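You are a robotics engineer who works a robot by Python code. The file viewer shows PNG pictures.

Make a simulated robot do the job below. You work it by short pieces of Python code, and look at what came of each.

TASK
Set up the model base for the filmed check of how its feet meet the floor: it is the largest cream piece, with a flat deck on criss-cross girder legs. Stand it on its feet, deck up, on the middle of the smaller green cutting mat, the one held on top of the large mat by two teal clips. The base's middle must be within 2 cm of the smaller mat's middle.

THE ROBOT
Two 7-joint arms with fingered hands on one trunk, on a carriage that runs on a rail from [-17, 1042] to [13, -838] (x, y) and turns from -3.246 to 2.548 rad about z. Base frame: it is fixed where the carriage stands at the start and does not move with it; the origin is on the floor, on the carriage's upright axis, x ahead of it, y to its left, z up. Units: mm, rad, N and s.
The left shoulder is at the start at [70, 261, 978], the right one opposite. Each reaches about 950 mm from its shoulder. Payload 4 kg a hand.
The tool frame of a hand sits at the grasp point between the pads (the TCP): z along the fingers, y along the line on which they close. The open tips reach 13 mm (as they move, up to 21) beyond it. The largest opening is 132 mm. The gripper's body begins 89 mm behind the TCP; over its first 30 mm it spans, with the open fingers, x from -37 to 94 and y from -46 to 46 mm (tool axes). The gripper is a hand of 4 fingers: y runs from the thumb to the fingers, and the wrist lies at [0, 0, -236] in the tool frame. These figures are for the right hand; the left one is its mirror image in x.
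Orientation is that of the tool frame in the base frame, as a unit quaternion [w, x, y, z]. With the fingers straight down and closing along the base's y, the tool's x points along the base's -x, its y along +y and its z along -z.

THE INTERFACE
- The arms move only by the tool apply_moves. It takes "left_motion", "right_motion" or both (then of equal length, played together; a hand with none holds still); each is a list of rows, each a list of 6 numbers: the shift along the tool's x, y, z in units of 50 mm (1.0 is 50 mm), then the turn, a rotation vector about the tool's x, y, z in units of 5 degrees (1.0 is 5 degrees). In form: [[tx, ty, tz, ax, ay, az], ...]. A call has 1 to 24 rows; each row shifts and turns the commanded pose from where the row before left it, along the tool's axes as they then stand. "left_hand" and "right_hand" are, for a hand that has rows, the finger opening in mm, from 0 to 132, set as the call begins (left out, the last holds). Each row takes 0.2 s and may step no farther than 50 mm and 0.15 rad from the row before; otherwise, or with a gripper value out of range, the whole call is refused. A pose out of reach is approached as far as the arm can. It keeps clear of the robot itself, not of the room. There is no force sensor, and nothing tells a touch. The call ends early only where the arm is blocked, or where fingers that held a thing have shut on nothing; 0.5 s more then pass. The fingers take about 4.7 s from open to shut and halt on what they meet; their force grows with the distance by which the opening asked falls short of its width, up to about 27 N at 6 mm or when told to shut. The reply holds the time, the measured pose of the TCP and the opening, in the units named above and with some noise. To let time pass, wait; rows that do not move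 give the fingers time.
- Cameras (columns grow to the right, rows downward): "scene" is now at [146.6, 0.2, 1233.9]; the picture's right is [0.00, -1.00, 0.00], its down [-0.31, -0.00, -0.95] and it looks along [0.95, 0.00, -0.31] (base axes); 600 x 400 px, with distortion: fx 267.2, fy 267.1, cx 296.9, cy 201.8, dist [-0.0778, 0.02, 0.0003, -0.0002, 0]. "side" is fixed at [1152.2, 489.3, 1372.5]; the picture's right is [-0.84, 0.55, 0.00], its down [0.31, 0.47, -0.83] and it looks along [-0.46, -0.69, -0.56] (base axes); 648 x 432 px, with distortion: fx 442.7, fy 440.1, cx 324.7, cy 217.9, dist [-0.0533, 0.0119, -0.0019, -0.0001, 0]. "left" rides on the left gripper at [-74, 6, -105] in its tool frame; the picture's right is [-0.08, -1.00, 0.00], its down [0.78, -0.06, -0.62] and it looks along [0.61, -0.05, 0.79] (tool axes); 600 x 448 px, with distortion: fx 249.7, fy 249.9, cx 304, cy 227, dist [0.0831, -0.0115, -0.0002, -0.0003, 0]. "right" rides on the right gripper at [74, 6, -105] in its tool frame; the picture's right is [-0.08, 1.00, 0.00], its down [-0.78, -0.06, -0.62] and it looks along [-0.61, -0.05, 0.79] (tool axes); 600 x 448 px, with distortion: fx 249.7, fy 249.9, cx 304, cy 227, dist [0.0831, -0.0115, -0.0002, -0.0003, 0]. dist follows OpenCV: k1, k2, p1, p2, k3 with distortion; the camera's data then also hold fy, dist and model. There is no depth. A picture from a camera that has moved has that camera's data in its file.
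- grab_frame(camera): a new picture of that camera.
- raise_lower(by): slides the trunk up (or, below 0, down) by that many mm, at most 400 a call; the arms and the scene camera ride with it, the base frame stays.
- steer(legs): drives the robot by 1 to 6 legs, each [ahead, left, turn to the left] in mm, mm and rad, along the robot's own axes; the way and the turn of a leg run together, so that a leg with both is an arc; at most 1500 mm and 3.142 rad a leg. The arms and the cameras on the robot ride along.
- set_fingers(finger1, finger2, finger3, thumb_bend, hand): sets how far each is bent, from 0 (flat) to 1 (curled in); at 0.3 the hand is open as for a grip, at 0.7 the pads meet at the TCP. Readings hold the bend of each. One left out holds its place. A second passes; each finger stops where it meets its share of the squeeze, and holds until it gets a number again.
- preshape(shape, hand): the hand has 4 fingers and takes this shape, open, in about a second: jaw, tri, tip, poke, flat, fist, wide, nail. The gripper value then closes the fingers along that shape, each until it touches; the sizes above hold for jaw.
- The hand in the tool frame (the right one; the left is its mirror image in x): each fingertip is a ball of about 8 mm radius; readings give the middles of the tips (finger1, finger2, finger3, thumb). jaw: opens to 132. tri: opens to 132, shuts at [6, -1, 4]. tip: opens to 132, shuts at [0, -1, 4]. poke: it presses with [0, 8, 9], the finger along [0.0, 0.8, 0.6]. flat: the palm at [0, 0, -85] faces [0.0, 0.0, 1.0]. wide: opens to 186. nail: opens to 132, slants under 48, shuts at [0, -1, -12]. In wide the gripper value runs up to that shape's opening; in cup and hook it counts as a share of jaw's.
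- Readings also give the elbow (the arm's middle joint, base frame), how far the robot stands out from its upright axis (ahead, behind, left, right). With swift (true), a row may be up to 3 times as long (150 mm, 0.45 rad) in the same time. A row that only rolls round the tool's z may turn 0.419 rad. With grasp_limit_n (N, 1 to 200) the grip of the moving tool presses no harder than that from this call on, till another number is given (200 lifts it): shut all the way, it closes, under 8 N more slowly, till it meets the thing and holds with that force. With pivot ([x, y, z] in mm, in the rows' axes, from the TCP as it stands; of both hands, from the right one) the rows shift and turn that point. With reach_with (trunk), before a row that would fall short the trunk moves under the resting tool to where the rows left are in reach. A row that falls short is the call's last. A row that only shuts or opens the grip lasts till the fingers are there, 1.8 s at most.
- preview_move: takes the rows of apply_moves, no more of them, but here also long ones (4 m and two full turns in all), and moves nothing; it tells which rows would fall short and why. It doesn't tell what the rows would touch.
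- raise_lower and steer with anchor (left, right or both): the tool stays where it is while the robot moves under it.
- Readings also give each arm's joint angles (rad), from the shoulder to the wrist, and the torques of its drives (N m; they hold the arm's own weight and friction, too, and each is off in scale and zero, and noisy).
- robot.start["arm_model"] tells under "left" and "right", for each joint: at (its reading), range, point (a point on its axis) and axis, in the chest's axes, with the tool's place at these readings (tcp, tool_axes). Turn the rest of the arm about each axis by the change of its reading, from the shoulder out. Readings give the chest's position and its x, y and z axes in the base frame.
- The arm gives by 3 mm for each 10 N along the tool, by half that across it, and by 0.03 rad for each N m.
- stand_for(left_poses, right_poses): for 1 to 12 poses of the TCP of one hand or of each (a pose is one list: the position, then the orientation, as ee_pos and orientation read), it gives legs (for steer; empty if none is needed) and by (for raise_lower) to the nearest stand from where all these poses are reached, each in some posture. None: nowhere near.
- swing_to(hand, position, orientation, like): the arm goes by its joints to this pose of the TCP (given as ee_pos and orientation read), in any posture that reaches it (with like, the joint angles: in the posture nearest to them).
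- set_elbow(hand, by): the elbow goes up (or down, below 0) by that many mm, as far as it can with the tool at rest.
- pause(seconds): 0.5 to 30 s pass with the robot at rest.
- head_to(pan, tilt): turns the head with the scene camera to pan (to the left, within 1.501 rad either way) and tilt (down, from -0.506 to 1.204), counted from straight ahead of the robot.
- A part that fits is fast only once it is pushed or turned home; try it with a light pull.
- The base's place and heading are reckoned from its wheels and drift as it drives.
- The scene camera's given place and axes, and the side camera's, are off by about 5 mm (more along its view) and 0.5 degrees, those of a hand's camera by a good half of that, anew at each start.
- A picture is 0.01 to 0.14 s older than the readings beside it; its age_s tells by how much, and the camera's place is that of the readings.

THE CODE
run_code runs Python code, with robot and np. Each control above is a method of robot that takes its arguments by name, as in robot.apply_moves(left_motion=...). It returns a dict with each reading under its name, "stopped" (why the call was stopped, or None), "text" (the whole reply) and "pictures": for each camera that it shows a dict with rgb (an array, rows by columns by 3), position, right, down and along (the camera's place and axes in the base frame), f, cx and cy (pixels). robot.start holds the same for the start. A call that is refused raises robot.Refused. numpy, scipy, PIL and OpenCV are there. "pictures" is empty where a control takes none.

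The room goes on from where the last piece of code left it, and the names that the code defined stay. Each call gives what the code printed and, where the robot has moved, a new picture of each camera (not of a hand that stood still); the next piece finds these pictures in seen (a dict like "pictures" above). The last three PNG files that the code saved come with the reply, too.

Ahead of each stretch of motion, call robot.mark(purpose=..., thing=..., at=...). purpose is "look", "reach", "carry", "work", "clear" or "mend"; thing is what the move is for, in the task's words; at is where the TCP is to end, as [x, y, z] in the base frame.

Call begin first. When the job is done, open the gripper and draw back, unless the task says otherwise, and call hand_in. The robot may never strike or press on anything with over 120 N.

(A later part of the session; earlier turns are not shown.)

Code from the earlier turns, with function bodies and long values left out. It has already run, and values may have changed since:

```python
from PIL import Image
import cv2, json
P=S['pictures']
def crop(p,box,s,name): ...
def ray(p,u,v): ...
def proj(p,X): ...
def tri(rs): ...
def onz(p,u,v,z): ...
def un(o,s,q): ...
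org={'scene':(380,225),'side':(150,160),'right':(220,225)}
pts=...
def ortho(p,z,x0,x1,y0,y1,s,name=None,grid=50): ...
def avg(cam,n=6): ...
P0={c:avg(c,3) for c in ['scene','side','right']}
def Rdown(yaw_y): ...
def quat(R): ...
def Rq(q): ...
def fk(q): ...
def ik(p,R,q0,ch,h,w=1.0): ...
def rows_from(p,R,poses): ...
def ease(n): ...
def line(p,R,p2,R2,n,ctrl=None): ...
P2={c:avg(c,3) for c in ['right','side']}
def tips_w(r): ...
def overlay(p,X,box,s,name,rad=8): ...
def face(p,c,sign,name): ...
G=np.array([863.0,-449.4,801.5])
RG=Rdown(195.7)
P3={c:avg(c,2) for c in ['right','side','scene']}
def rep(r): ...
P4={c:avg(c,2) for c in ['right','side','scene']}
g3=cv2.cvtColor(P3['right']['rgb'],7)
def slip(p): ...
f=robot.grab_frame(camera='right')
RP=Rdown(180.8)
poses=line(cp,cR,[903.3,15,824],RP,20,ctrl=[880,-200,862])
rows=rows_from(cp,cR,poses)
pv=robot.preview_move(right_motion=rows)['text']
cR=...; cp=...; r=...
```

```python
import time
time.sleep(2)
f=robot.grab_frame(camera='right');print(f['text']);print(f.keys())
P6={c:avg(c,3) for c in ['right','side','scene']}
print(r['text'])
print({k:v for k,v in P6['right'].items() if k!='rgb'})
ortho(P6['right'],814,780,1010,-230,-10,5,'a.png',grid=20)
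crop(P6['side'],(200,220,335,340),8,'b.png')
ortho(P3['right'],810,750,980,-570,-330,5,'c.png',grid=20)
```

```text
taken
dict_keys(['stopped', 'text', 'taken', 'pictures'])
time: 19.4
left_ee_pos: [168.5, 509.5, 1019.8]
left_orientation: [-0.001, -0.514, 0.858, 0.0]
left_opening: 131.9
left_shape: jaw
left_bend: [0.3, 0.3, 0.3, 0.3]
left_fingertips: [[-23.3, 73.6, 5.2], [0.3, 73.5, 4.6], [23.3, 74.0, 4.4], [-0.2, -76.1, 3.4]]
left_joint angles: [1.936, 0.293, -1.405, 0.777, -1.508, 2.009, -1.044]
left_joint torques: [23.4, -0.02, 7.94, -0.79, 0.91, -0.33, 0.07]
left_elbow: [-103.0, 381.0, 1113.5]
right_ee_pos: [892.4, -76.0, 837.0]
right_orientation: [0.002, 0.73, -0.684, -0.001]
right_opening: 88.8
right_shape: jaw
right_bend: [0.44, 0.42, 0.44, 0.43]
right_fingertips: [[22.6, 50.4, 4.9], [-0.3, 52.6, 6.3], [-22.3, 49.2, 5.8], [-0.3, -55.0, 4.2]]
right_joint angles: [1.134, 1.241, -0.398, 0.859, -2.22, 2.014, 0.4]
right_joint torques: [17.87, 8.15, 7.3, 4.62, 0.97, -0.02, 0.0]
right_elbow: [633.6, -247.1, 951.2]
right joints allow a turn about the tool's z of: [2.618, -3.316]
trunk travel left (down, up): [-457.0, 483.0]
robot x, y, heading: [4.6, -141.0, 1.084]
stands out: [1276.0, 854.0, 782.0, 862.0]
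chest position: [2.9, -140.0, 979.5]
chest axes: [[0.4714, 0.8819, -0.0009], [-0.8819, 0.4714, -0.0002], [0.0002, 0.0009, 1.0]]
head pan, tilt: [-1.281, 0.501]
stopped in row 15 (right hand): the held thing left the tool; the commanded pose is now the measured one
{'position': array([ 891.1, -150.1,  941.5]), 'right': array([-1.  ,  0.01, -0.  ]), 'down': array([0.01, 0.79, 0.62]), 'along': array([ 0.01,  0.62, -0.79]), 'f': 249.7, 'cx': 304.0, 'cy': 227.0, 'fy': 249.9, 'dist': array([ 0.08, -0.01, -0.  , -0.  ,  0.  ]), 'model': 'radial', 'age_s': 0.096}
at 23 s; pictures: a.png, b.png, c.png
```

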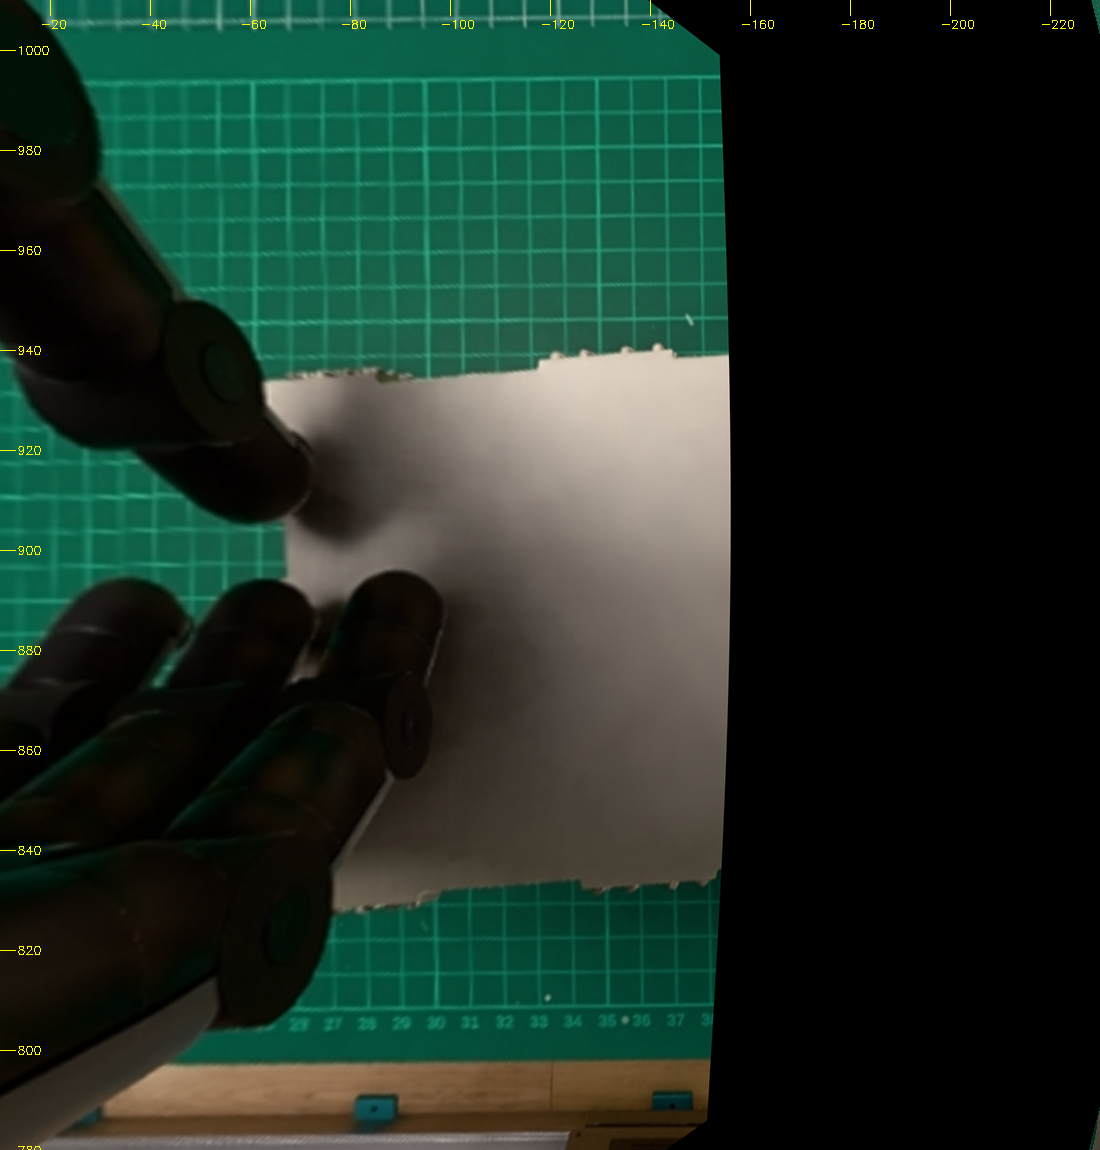

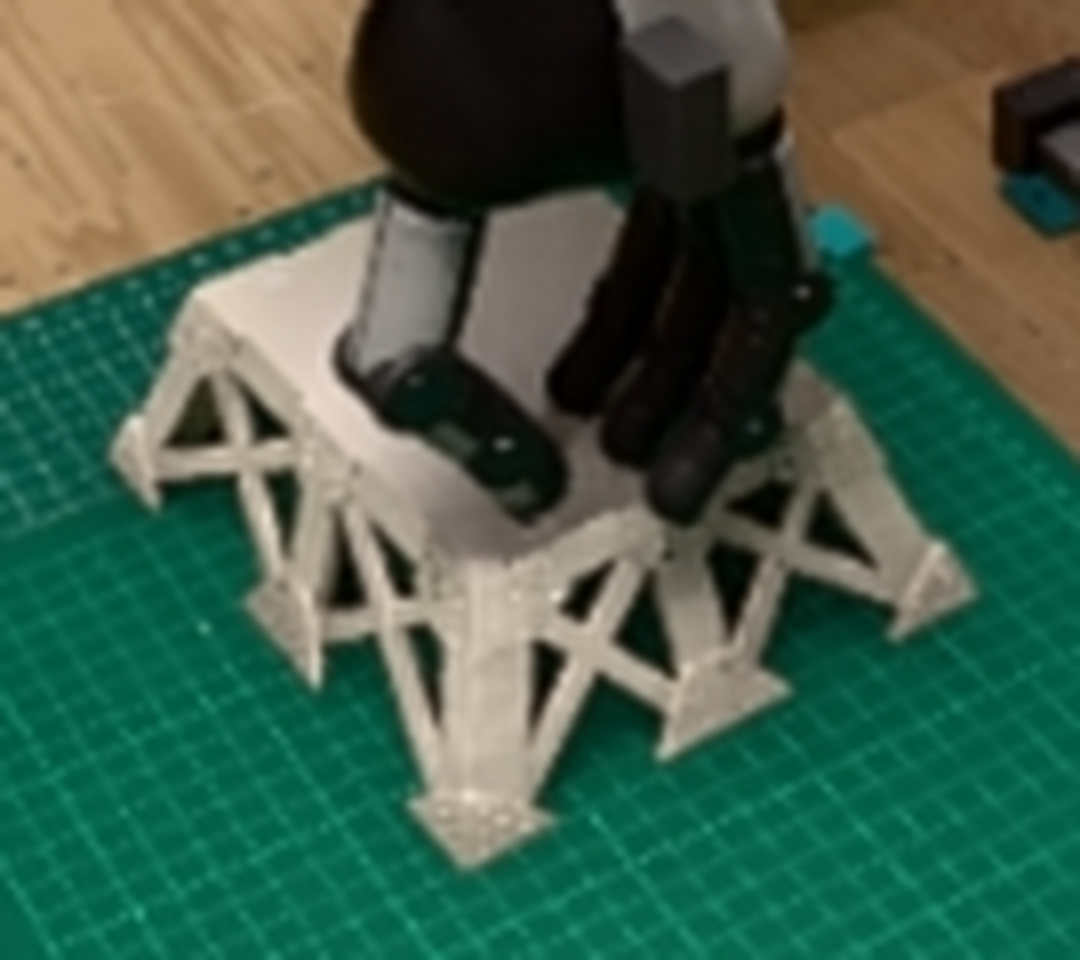

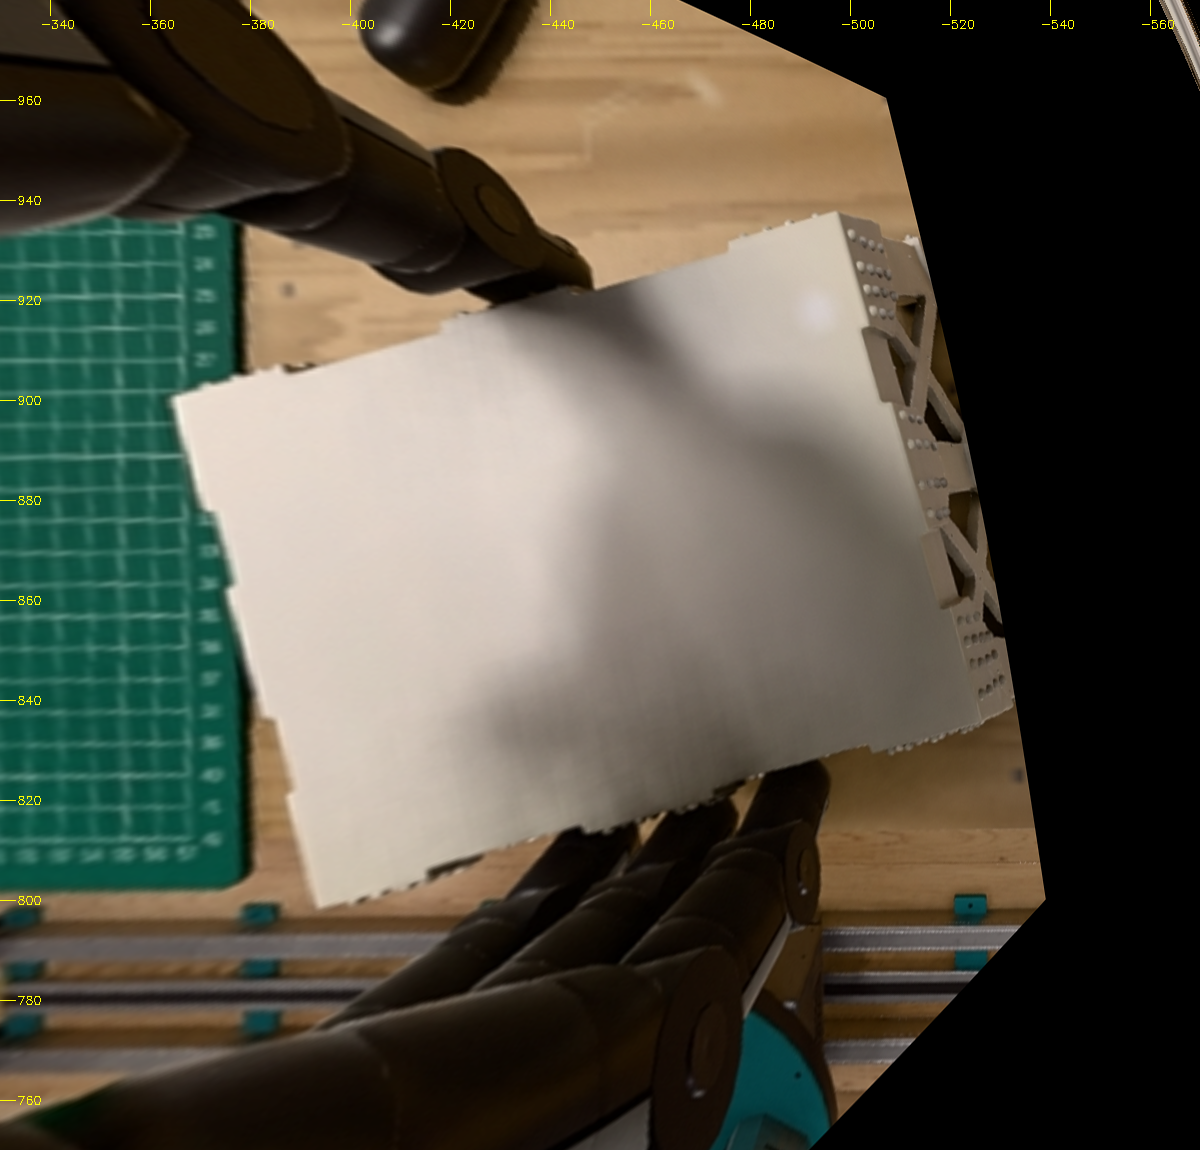

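```python
for k,qq in dict(C=(195,295),D=(490,565),A=(838,398)).items(): print(k,onz(P6['side'],*un((200,220),8,qq),814))
for k,qq in dict(fD=(467,870),fA=(977,592),m1=(660,760),m2=(792,686),l1=(318,690),l2=(246,603),fC=(108,452)).items(): print(k,onz(P6['side'],*un((200,220),8,qq),754))
ortho(P6['right'],754,730,1080,-180,280,3,'a.png',grid=20)
def face(p,c,yaw,sign,half=52.3,sl=.3):
    u=np.array([-np.sin(np.radians(yaw)),np.cos(np.radians(yaw)),0]);n=sign*np.array([u[1],-u[0],0])
    A,D=np.meshgrid(np.arange(-100,100,.2),np.arange(-10,70,.2))
    X=np.array(c)+A[...,None]*u+(half+D[...,None]*sl)*n-D[...,None]*np.array([0,0,1])
    uv=proj(p,X.reshape(-1,3)).reshape(*A.shape,2).astype('f4')
    im=cv2.remap(p['rgb'],uv[...,0],uv[...,1],cv2.INTER_CUBIC)
    for d in range(0,70,10): cv2.line(im,(0,50+5*d),(30,50+5*d),(255,255,0));cv2.putText(im,str(d),(32,54+5*d),0,.4,(255,255,0))
    for s_ in(-23,0,23): cv2.circle(im,(500+5*s_,50+5*27),40,(255,0,0))
    return im
cr=np.mean([onz(P['right'],*un(org['right'],8,pts[k]['right']),810) for k in 'ABCD'],0)
cs=np.mean([onz(P['side'],*un(org['side'],8,pts[k]['side']),810) for k in 'ABCD'],0)
Image.fromarray(np.vstack([face(P0['right'],cr,15.7,-1),face(P0['side'],cs,15.7,1)])).save('b.png')
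# finger joints in tool frame (joint caps about 10 mm off the finger's plane)
Rt=Rq([-0.001,0.797,-0.604,0]);pt0=np.array([862.4,-449.2,802.1])
for nm,u,v,x in [('thPIP',102,290,11),('thDIP',148,230,10),('f1PIP',514,215,33),('f1DIP',466,163,32)]:
    o,d=ray(P3['right'],u,v);o=Rt.T@(o-pt0);d=Rt.T@d;print(nm,o+d*(x-3-o[0])/d[0]+[3,4,0])
```

```text
C [ 941.94 -196.55  814.  ]
D [924.14 -68.04 814.  ]
A [827.73 -74.58 814.  ]
fD [949.78 -39.76 754.  ]
fA [802.46 -52.54 754.  ]
m1 [896.2  -45.77 754.  ]
m2 [857.66 -49.7  754.  ]
l1 [ 954.35 -111.19  754.  ]
l2 [ 956.8  -148.76  754.  ]
fC [ 964.35 -221.25  754.  ]
thPIP [ 11.   -65.74 -49.33]
thDIP [ 10.   -67.96 -15.52]
f1PIP [ 33.    59.64 -49.88]
f1DIP [ 32.    64.5  -15.85]
at 23 s; pictures: a.png, b.png
```

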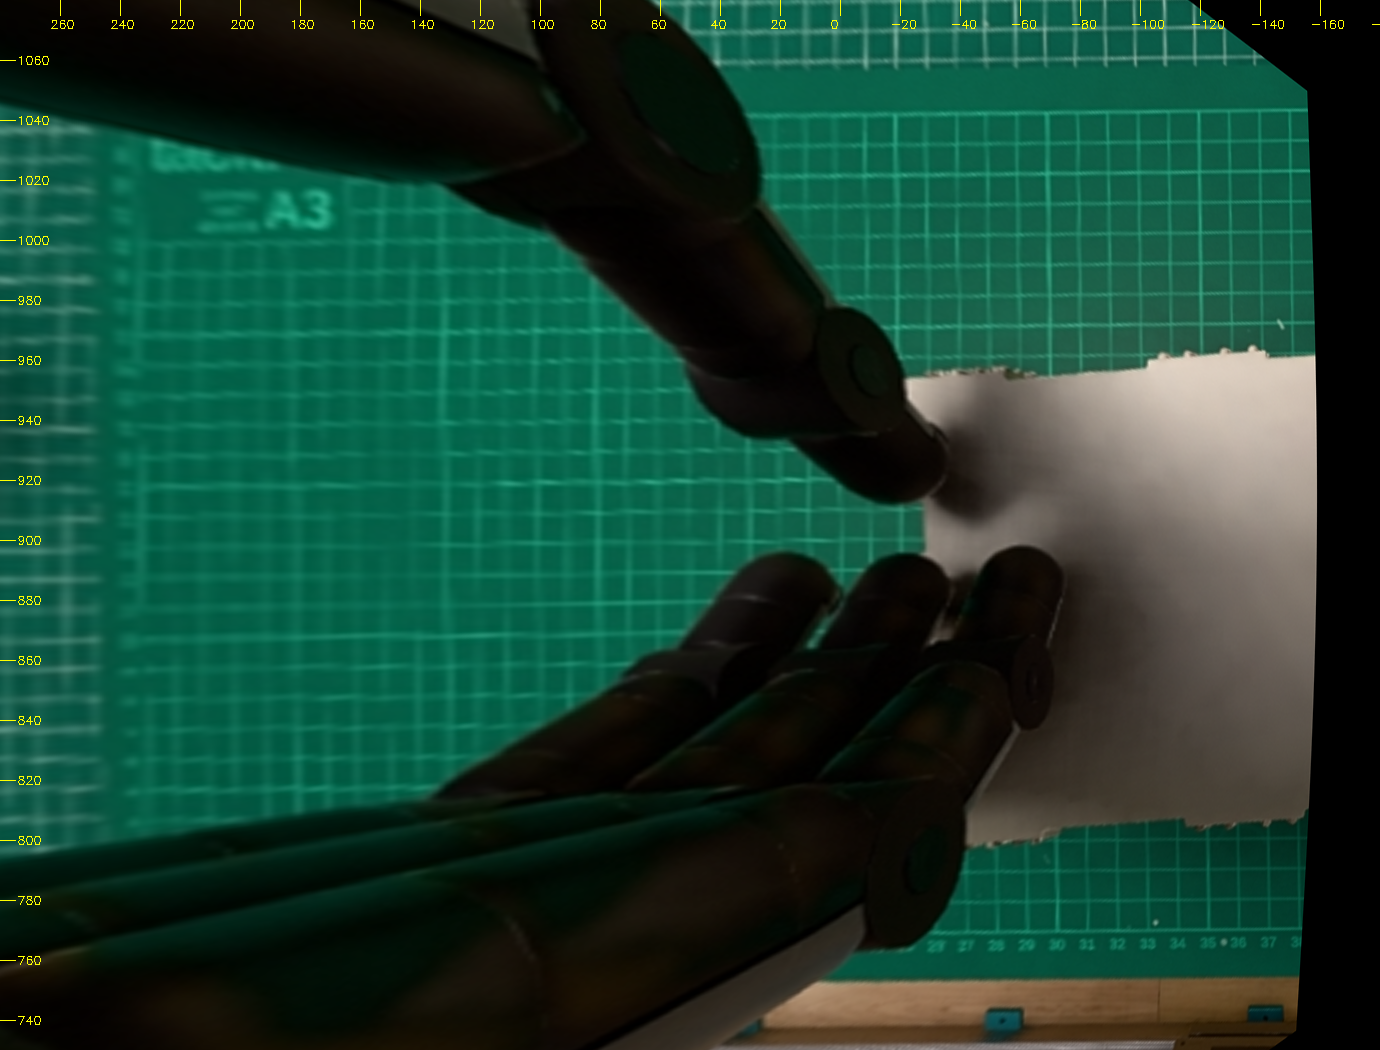

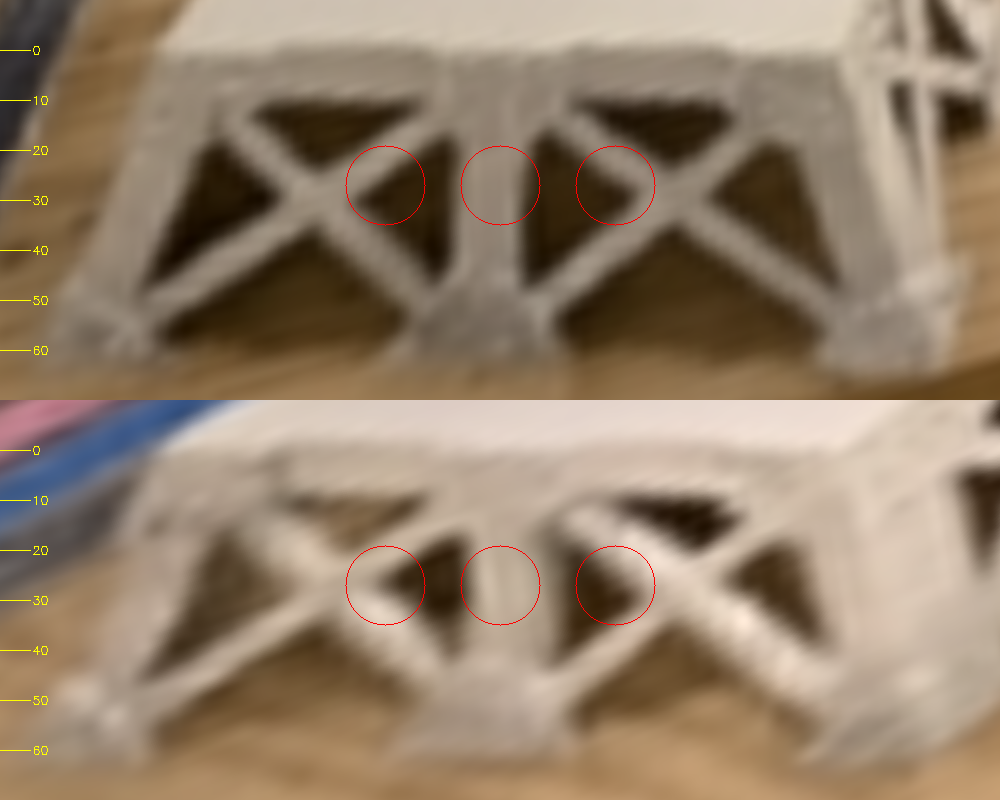

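```python
cp=np.array(r['right_ee_pos']);cR=Rq(r['right_orientation'])
RG2=Rdown(184.7)
poses=line(cp,cR,[881.2,-139,834],RG2,22,ctrl=[887,-105,850])
robot.mark(purpose="mend",thing="model base",at=[881.2,-139,792.5])
r=robot.apply_moves(right_motion=rows_from(cp,cR,poses),right_hand=132);cp,cR=poses[-1];rep(r);print(r['right_elbow'],r['time'])
P7={c:avg(c,2) for c in ['right','side']}
ortho(P7['right'],814,780,1010,-250,-30,5,'a.png',grid=20)
crop(P7['side'],(200,200,335,340),7,'b.png')
```

```text
None [879.4, -138.9, 834.7] [-0.001, 0.736, -0.677, 0.001] 131.9 [[22.6, 74.8, 5.2], [-0.6, 74.3, 4.5], [-22.7, 74.3, 6.1], [0.1, -76.2, 3.9]] [0.869, 1.436, -0.353, 0.972, -1.958, 1.939, 0.407] [13.59, 11.92, 8.39, 2.53, 0.89, 0.08, -0.02]
[620.2, -316.3, 960.9] 28.5
at 29 s; pictures: scene, right, side, a.png, b.png
```

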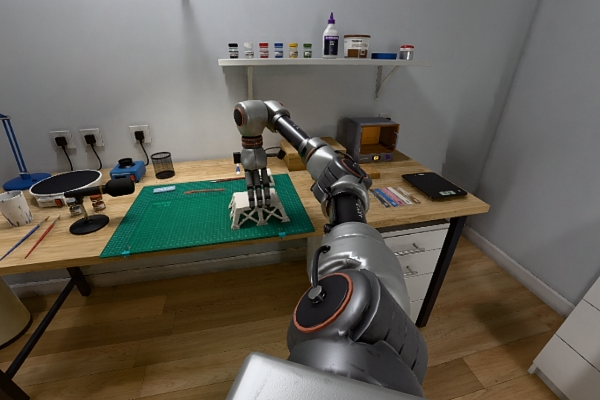

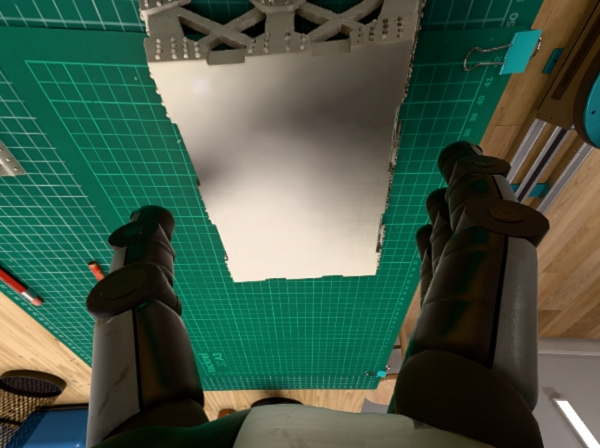

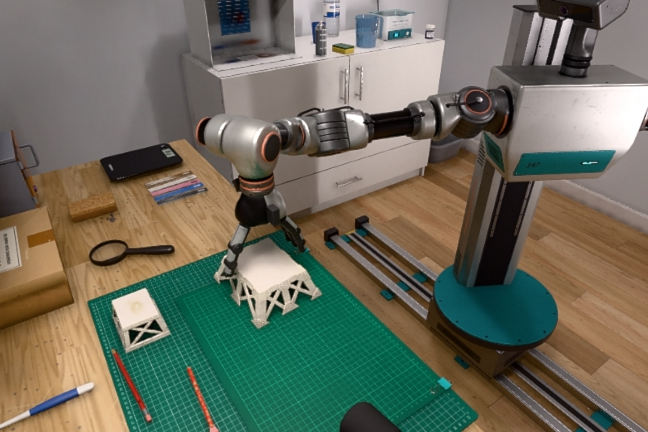

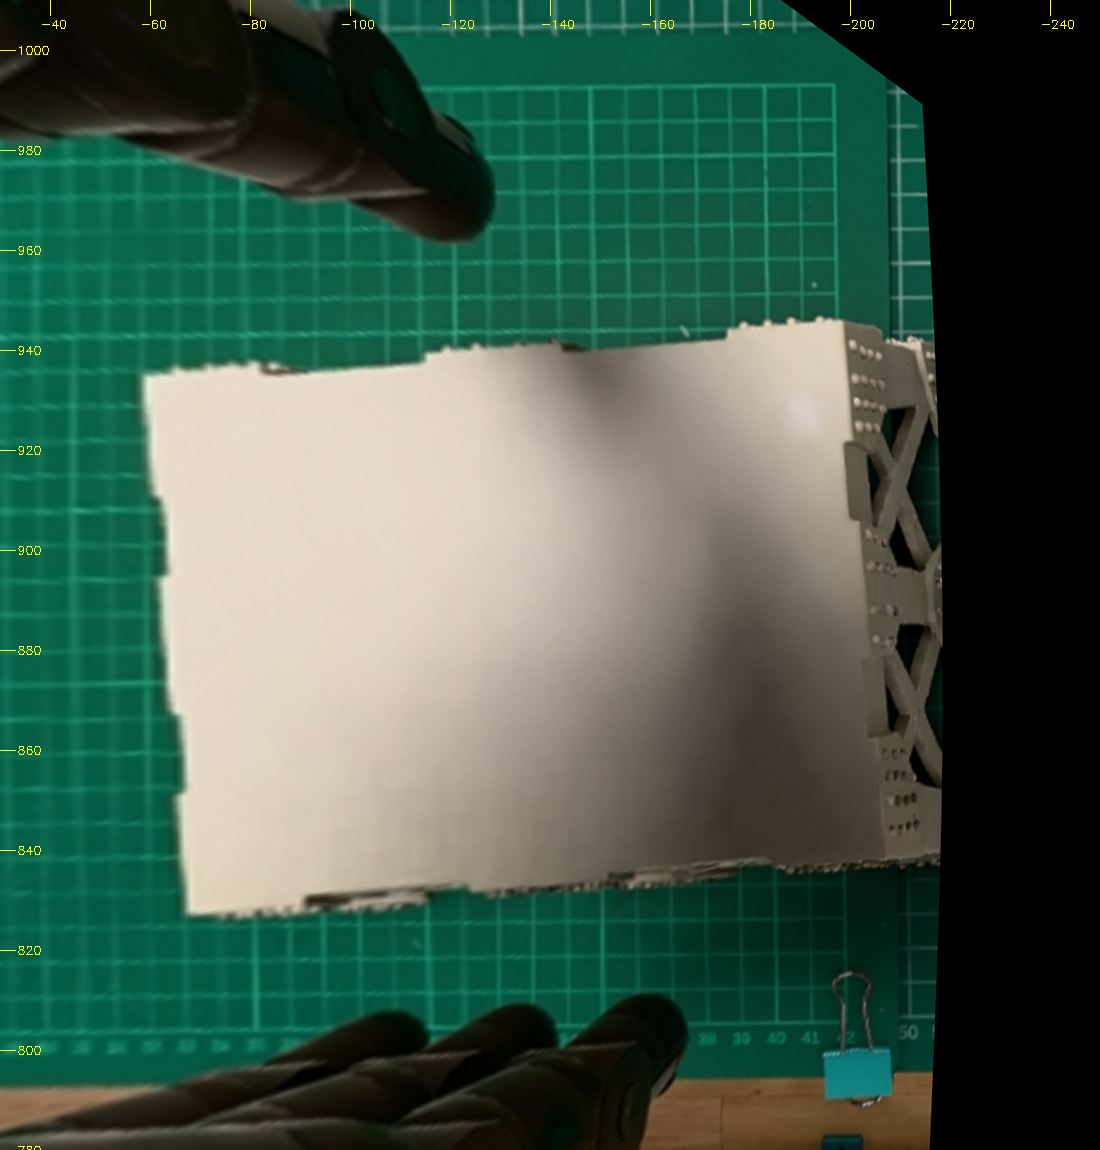

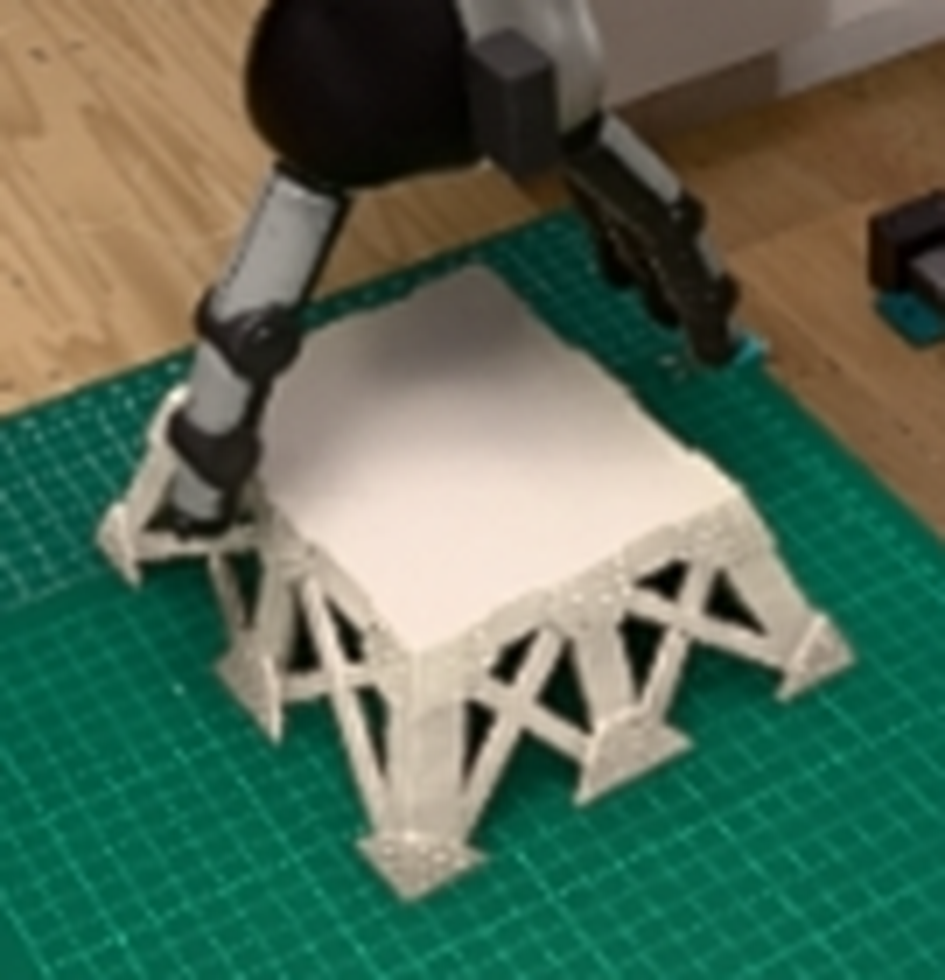

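```python
G2=np.array([881.8,-139,794.5]);RG2=Rdown(184.5)
robot.mark(purpose="mend",thing="model base",at=G2.tolist())
poses=line(cp,cR,G2,RG2,7)
r=robot.apply_moves(right_motion=rows_from(cp,cR,poses));cp,cR=poses[-1];rep(r)
if r['stopped'] is None and np.linalg.norm(np.array(r['right_ee_pos'])-G2)<3.5:
    r=robot.apply_moves(right_motion=[[0]*6]*2,right_hand=0,grasp_limit_n=20);rep(r);print(r['time'])
P8={c:avg(c,2) for c in ['right','side','scene']}
g3=cv2.cvtColor(P8['right']['rgb'],7)
crop(P8['right'],(0,0,600,448),2,'a.png');crop(P8['side'],(200,200,335,340),7,'b.png');crop(P8['scene'],(210,150,310,240),9,'c.png')
```

```text
None [879.2, -139.1, 794.8] [0.0, 0.736, -0.677, 0.0] 131.9 [[22.6, 74.8, 5.2], [-0.6, 74.3, 4.5], [-22.7, 74.3, 6.1], [0.1, -76.2, 3.9]] [0.705, 1.478, -0.379, 0.991, -1.815, 1.803, 0.438] [12.76, 13.91, 9.1, 1.0, 0.93, -0.03, -0.04]
None [879.4, -139.1, 795.1] [-0.001, 0.736, -0.677, 0.001] 114.5 [[22.9, 63.6, 5.8], [-0.2, 64.5, 6.2], [-22.8, 61.5, 6.0], [0.4, -66.4, 4.2]] [0.703, 1.478, -0.377, 0.991, -1.815, 1.801, 0.438] [11.83, 13.84, 8.84, 1.65, 1.08, 0.13, 0.0]
32.0
at 32 s; pictures: scene, right, side, a.png, b.png, c.png
```

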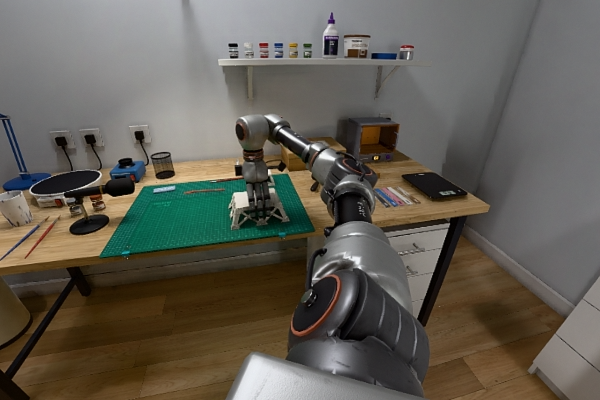

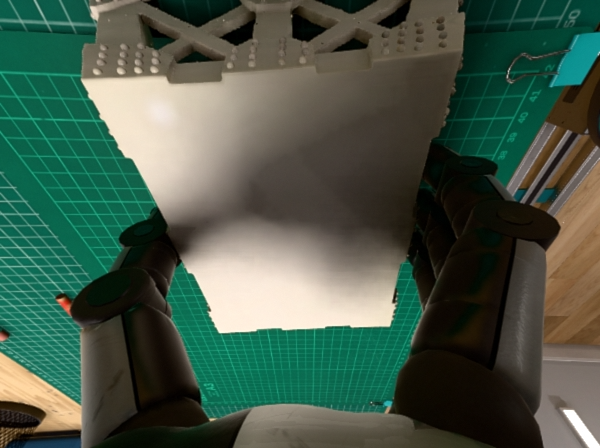

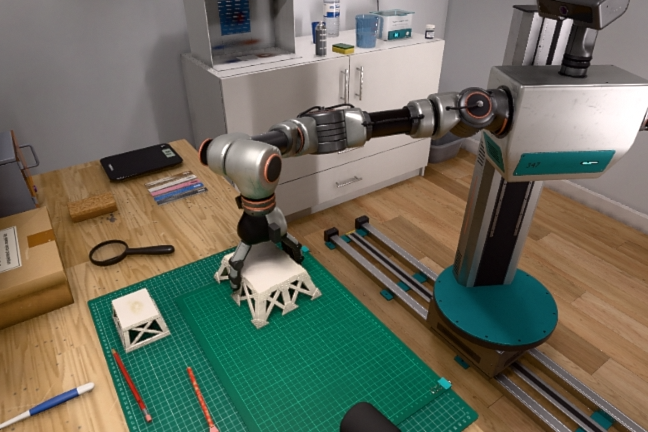

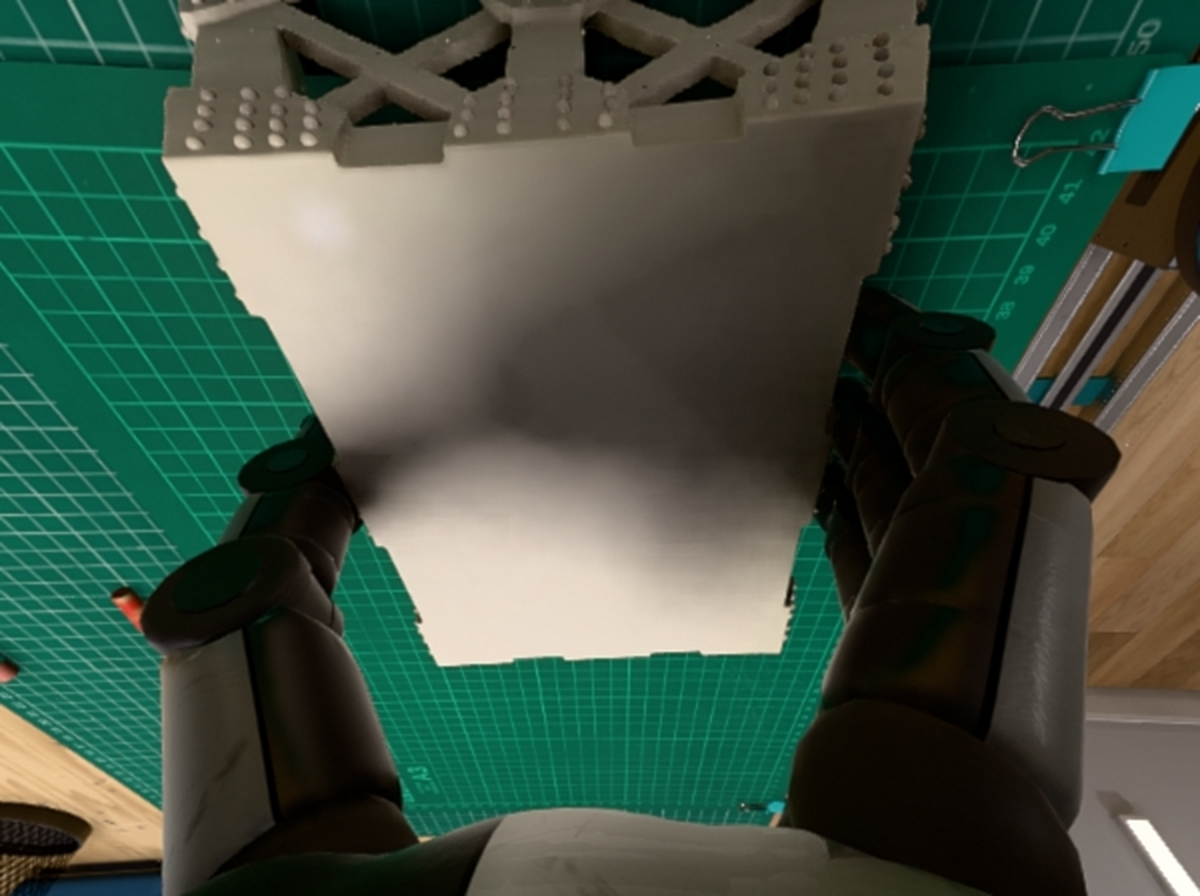

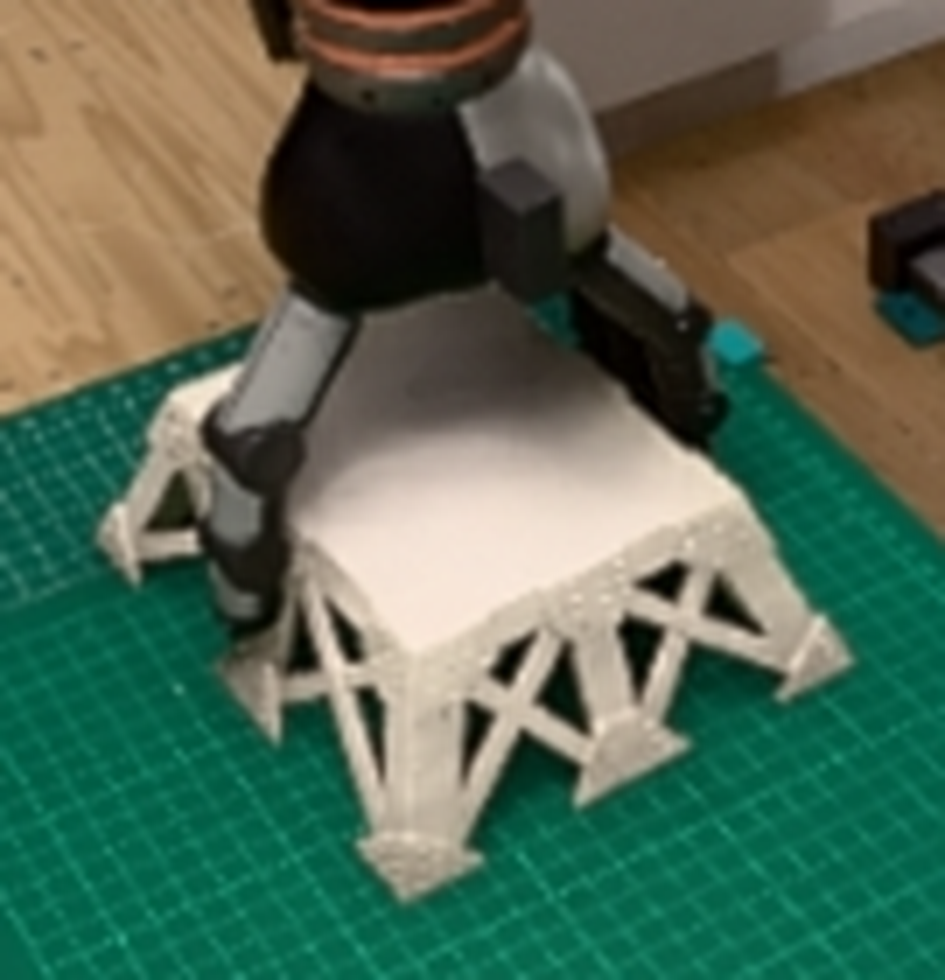

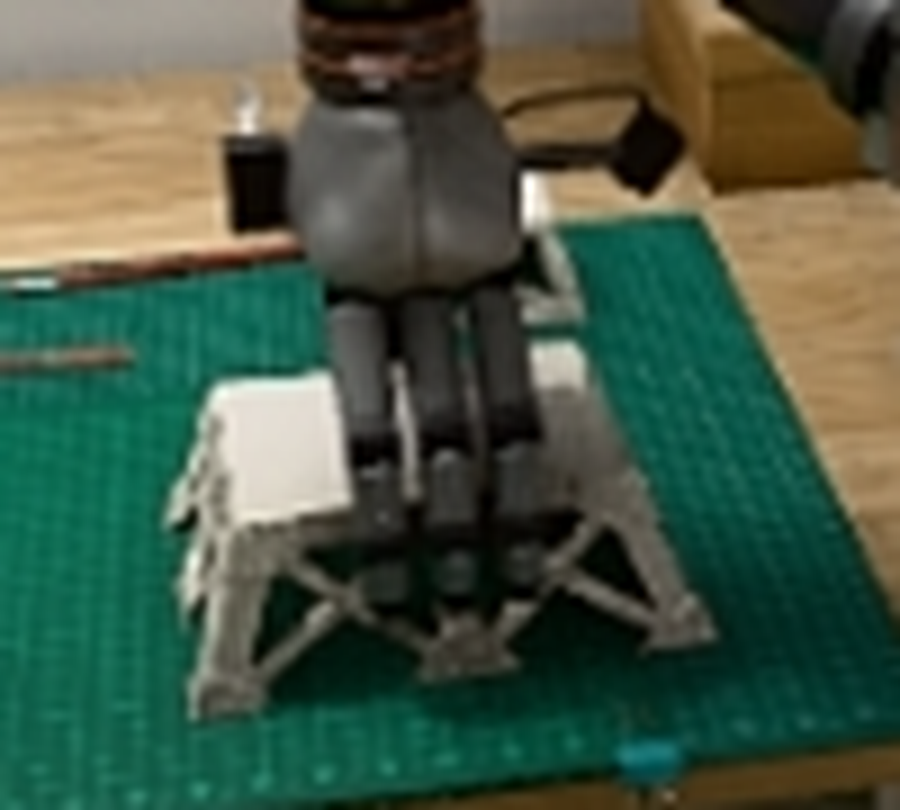

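```python
T2=G2+[20,156,0]
robot.mark(purpose="carry",thing="model base",at=(T2+[0,0,1]).tolist())
up=[(G2+[0,0,2],RG2),(G2+[0,0,6],RG2),(G2+[0,.5,10],RG2)]
poses=up+line(up[-1][0],RG2,T2+[0,0,9],RP,15,ctrl=G2+[8,60,16])
r=robot.apply_moves(right_motion=rows_from(cp,cR,poses));cp,cR=poses[-1];rep(r);print(r['time'])
P9={c:avg(c,2) for c in ['right','side','scene']}
Image.fromarray(np.hstack([P8['right']['rgb'],P9['right']['rgb']])).save('a.png');crop(P9['side'],(170,230,460,432),4,'b.png')
ortho(P9['right'],759,730,1080,-100,280,3,'c.png',grid=20)
a=np.array([[82,78],[168,82],[221,79],[317,71],[371,67],[440,30],[110,58],[219,332],[389,326]],'f4')[:,None]
b,st,_=cv2.calcOpticalFlowPyrLK(g3,cv2.cvtColor(P9['right']['rgb'],7),a,None,winSize=(11,11),maxLevel=1);print((b-a)[:,0])
```

```text
None [898.9, 18.3, 802.6] [-0.001, 0.713, -0.701, 0.002] 114.1 [[23.2, 62.9, 5.5], [-0.2, 64.5, 6.2], [-22.8, 61.5, 6.0], [-0.6, -67.7, 4.6]] [1.323, 1.047, -0.593, 0.651, -2.286, 1.89, 0.48] [25.1, 4.67, 6.55, 5.76, 1.12, -0.03, -0.03]
36.0
[[-0.94 -1.17]
 [-0.51 -0.3 ]
 [-1.36 -0.99]
 [15.59  6.49]
 [-0.49  0.64]
 [-1.09  0.51]
 [-0.71 -0.26]
 [-0.22 -0.41]
 [-0.51 -0.68]]
at 36 s; pictures: scene, right, side, a.png, b.png, c.png
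```

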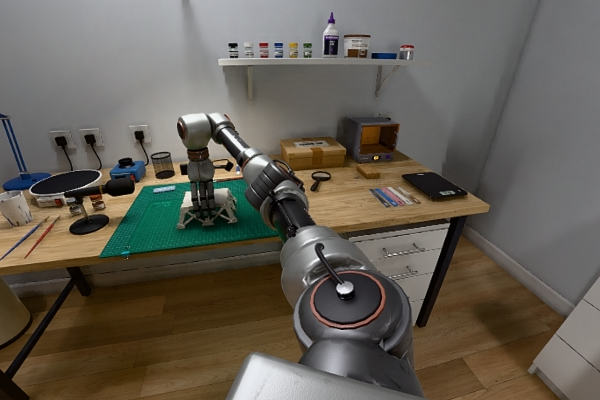

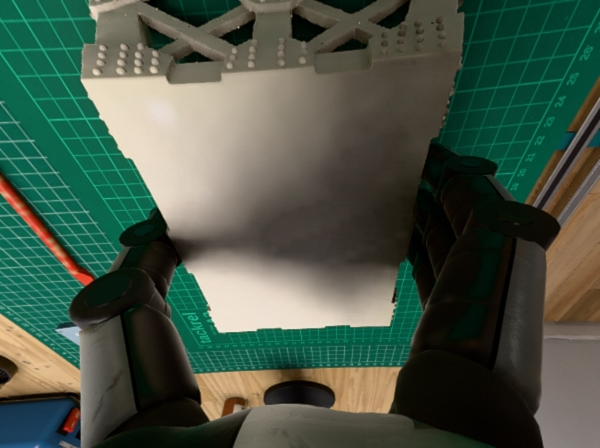

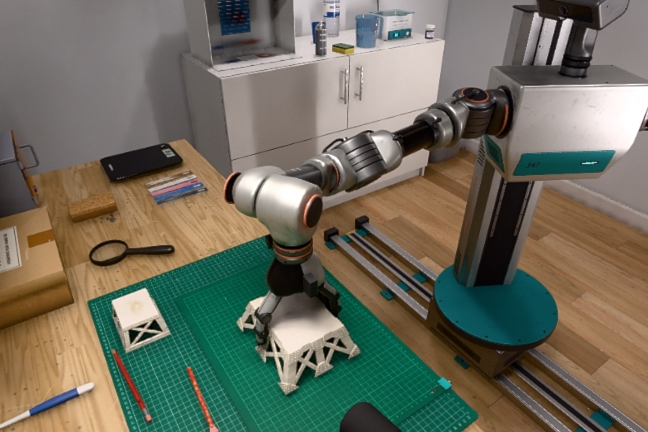

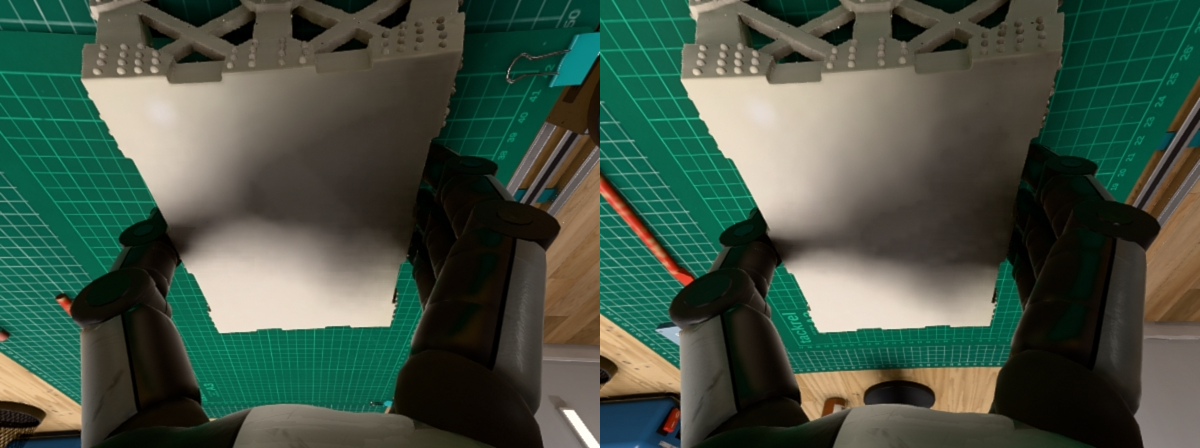

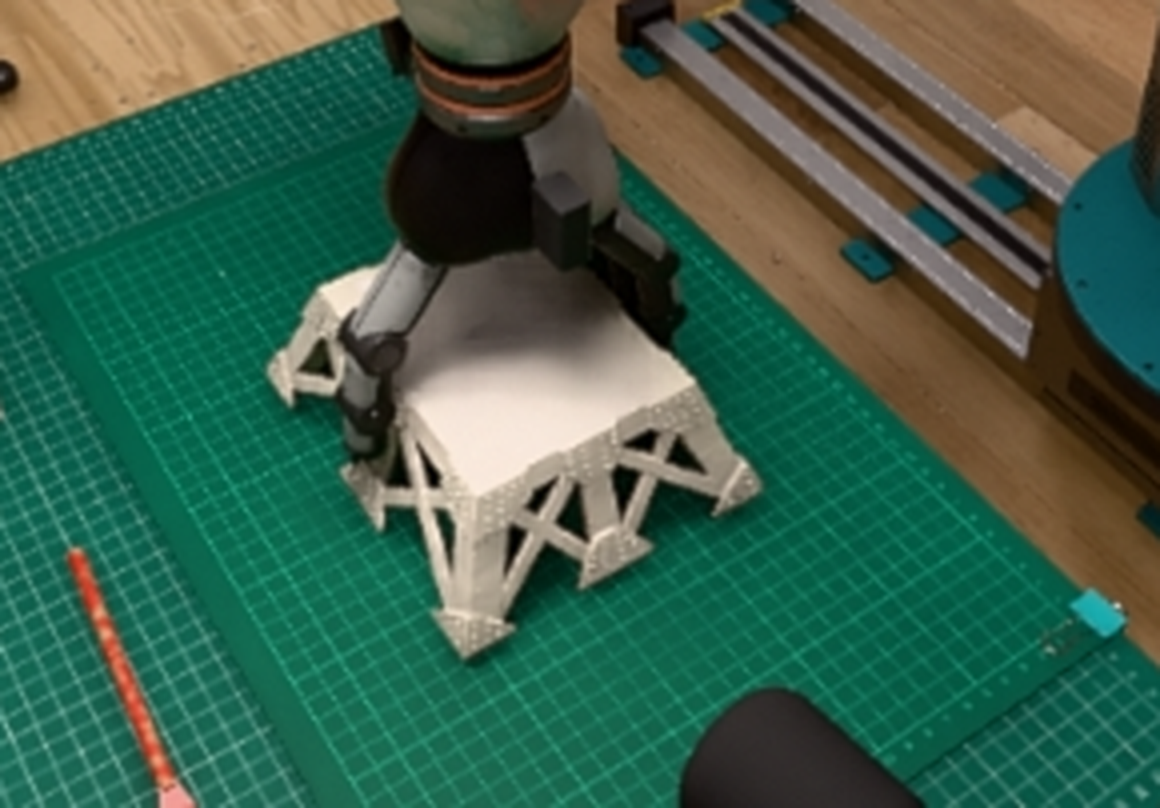

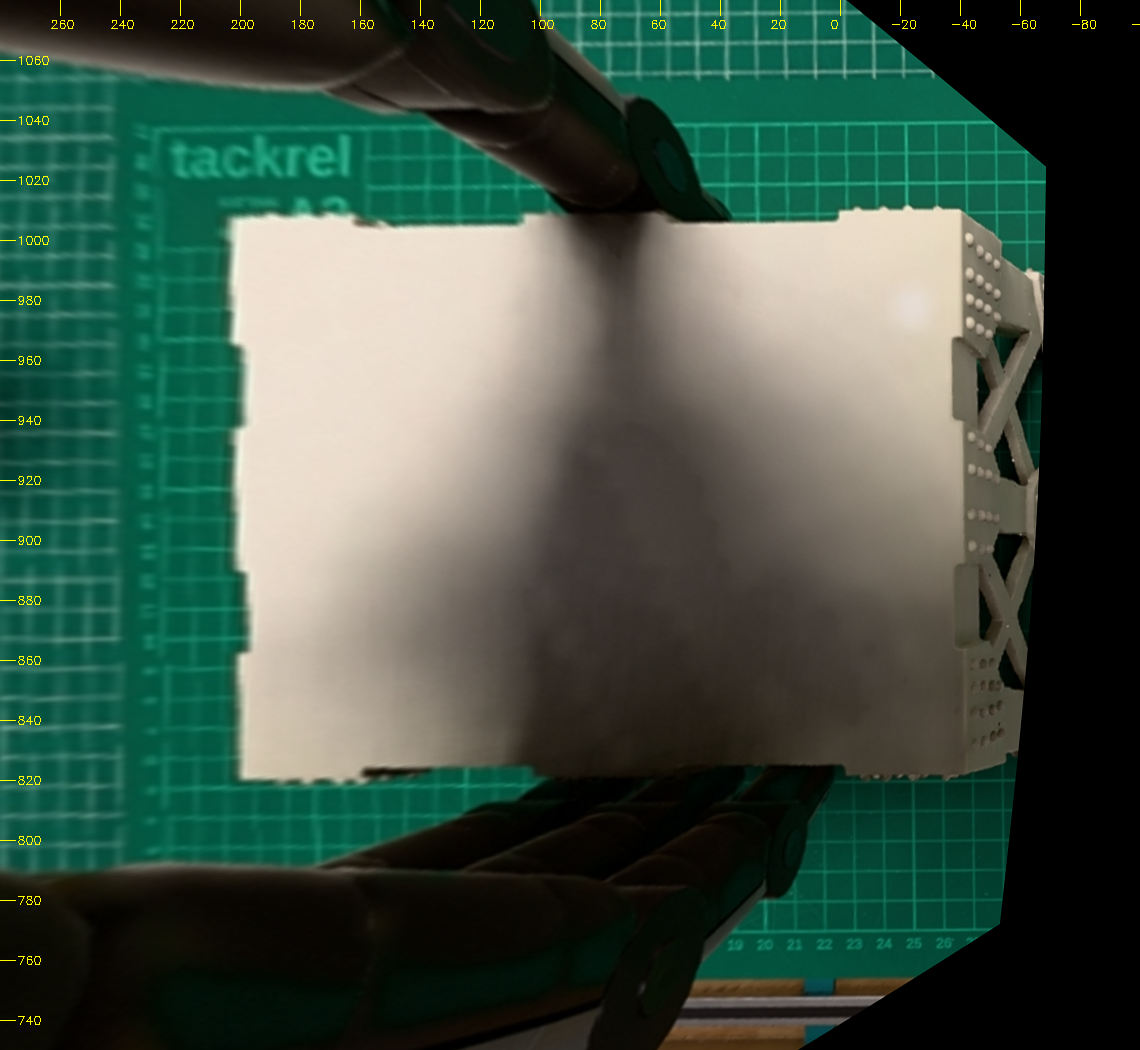

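```python
F=T2+[-1,-2,0.5]
robot.mark(purpose="carry",thing="model base",at=F.tolist())
poses=line(cp,cR,F,RP,4)
r=robot.apply_moves(right_motion=rows_from(cp,cR,poses));cp,cR=poses[-1];rep(r)
E=np.array([740,-110,900.])
ups=[(F+[0,0,z],RP) for z in (4,14,30,48)]
c_=F+[0,0,100];s0=ups[-1][0]
ss=np.sin(np.linspace(0,np.pi/2,11)[1:])
poses=ups+[((1-s)**2*s0+2*s*(1-s)*c_+s*s*E,RP) for s in ss]
rows=rows_from(cp,cR,poses);print(max(np.linalg.norm(x[:3]) for x in rows))
pv=robot.preview_move(right_motion=rows)['text'];print(pv)
if r['stopped'] is None and r['right_ee_pos'][2]<796.2:
    robot.mark(purpose="clear",thing="model base",at=E.tolist())
    r=robot.apply_moves(right_motion=[[0]*6],right_hand=132);rep(r)
    if pv.startswith('every row') and r['right_opening']>128:
        r=robot.apply_moves(right_motion=rows);cp,cR=poses[-1];rep(r)
PA={c:avg(c,3) for c in ['right','side','scene']}
crop(PA['side'],(220,270,380,410),7,'a.png');ortho(PA['side'],754,720,1250,-350,350,2,'b.png')
Image.fromarray(np.hstack([P0['side']['rgb'],PA['side']['rgb']])).save('c.png')
```

```text
None [901.0, 16.0, 796.3] [-0.001, 0.713, -0.701, 0.001] 114.1 [[23.2, 62.9, 5.5], [-0.2, 64.5, 6.2], [-22.8, 61.5, 6.0], [-0.6, -67.7, 4.6]] [1.297, 1.058, -0.586, 0.66, -2.269, 1.878, 0.483] [25.1, 4.61, 6.24, 5.06, 0.89, 0.11, -0.08]
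0.6377407623786643
right hand would fall short: row 12 (row 12: joint 6 at its end (1 is at the shoulder); short by 16.0 mm and 0.0 rad; another posture of the arm reaches the last pose; with reach_with the robot looks for a place from which the rows are in reach)
right fingertips at the last pose, as now bent (base frame): [[676.0, -134.0, 894.0], [674.0, -111.0, 894.0], [676.0, -88.0, 894.0], [806.0, -109.0, 897.0]]
at 37 s; pictures: scene, right, side, a.png, b.png, c.png
```

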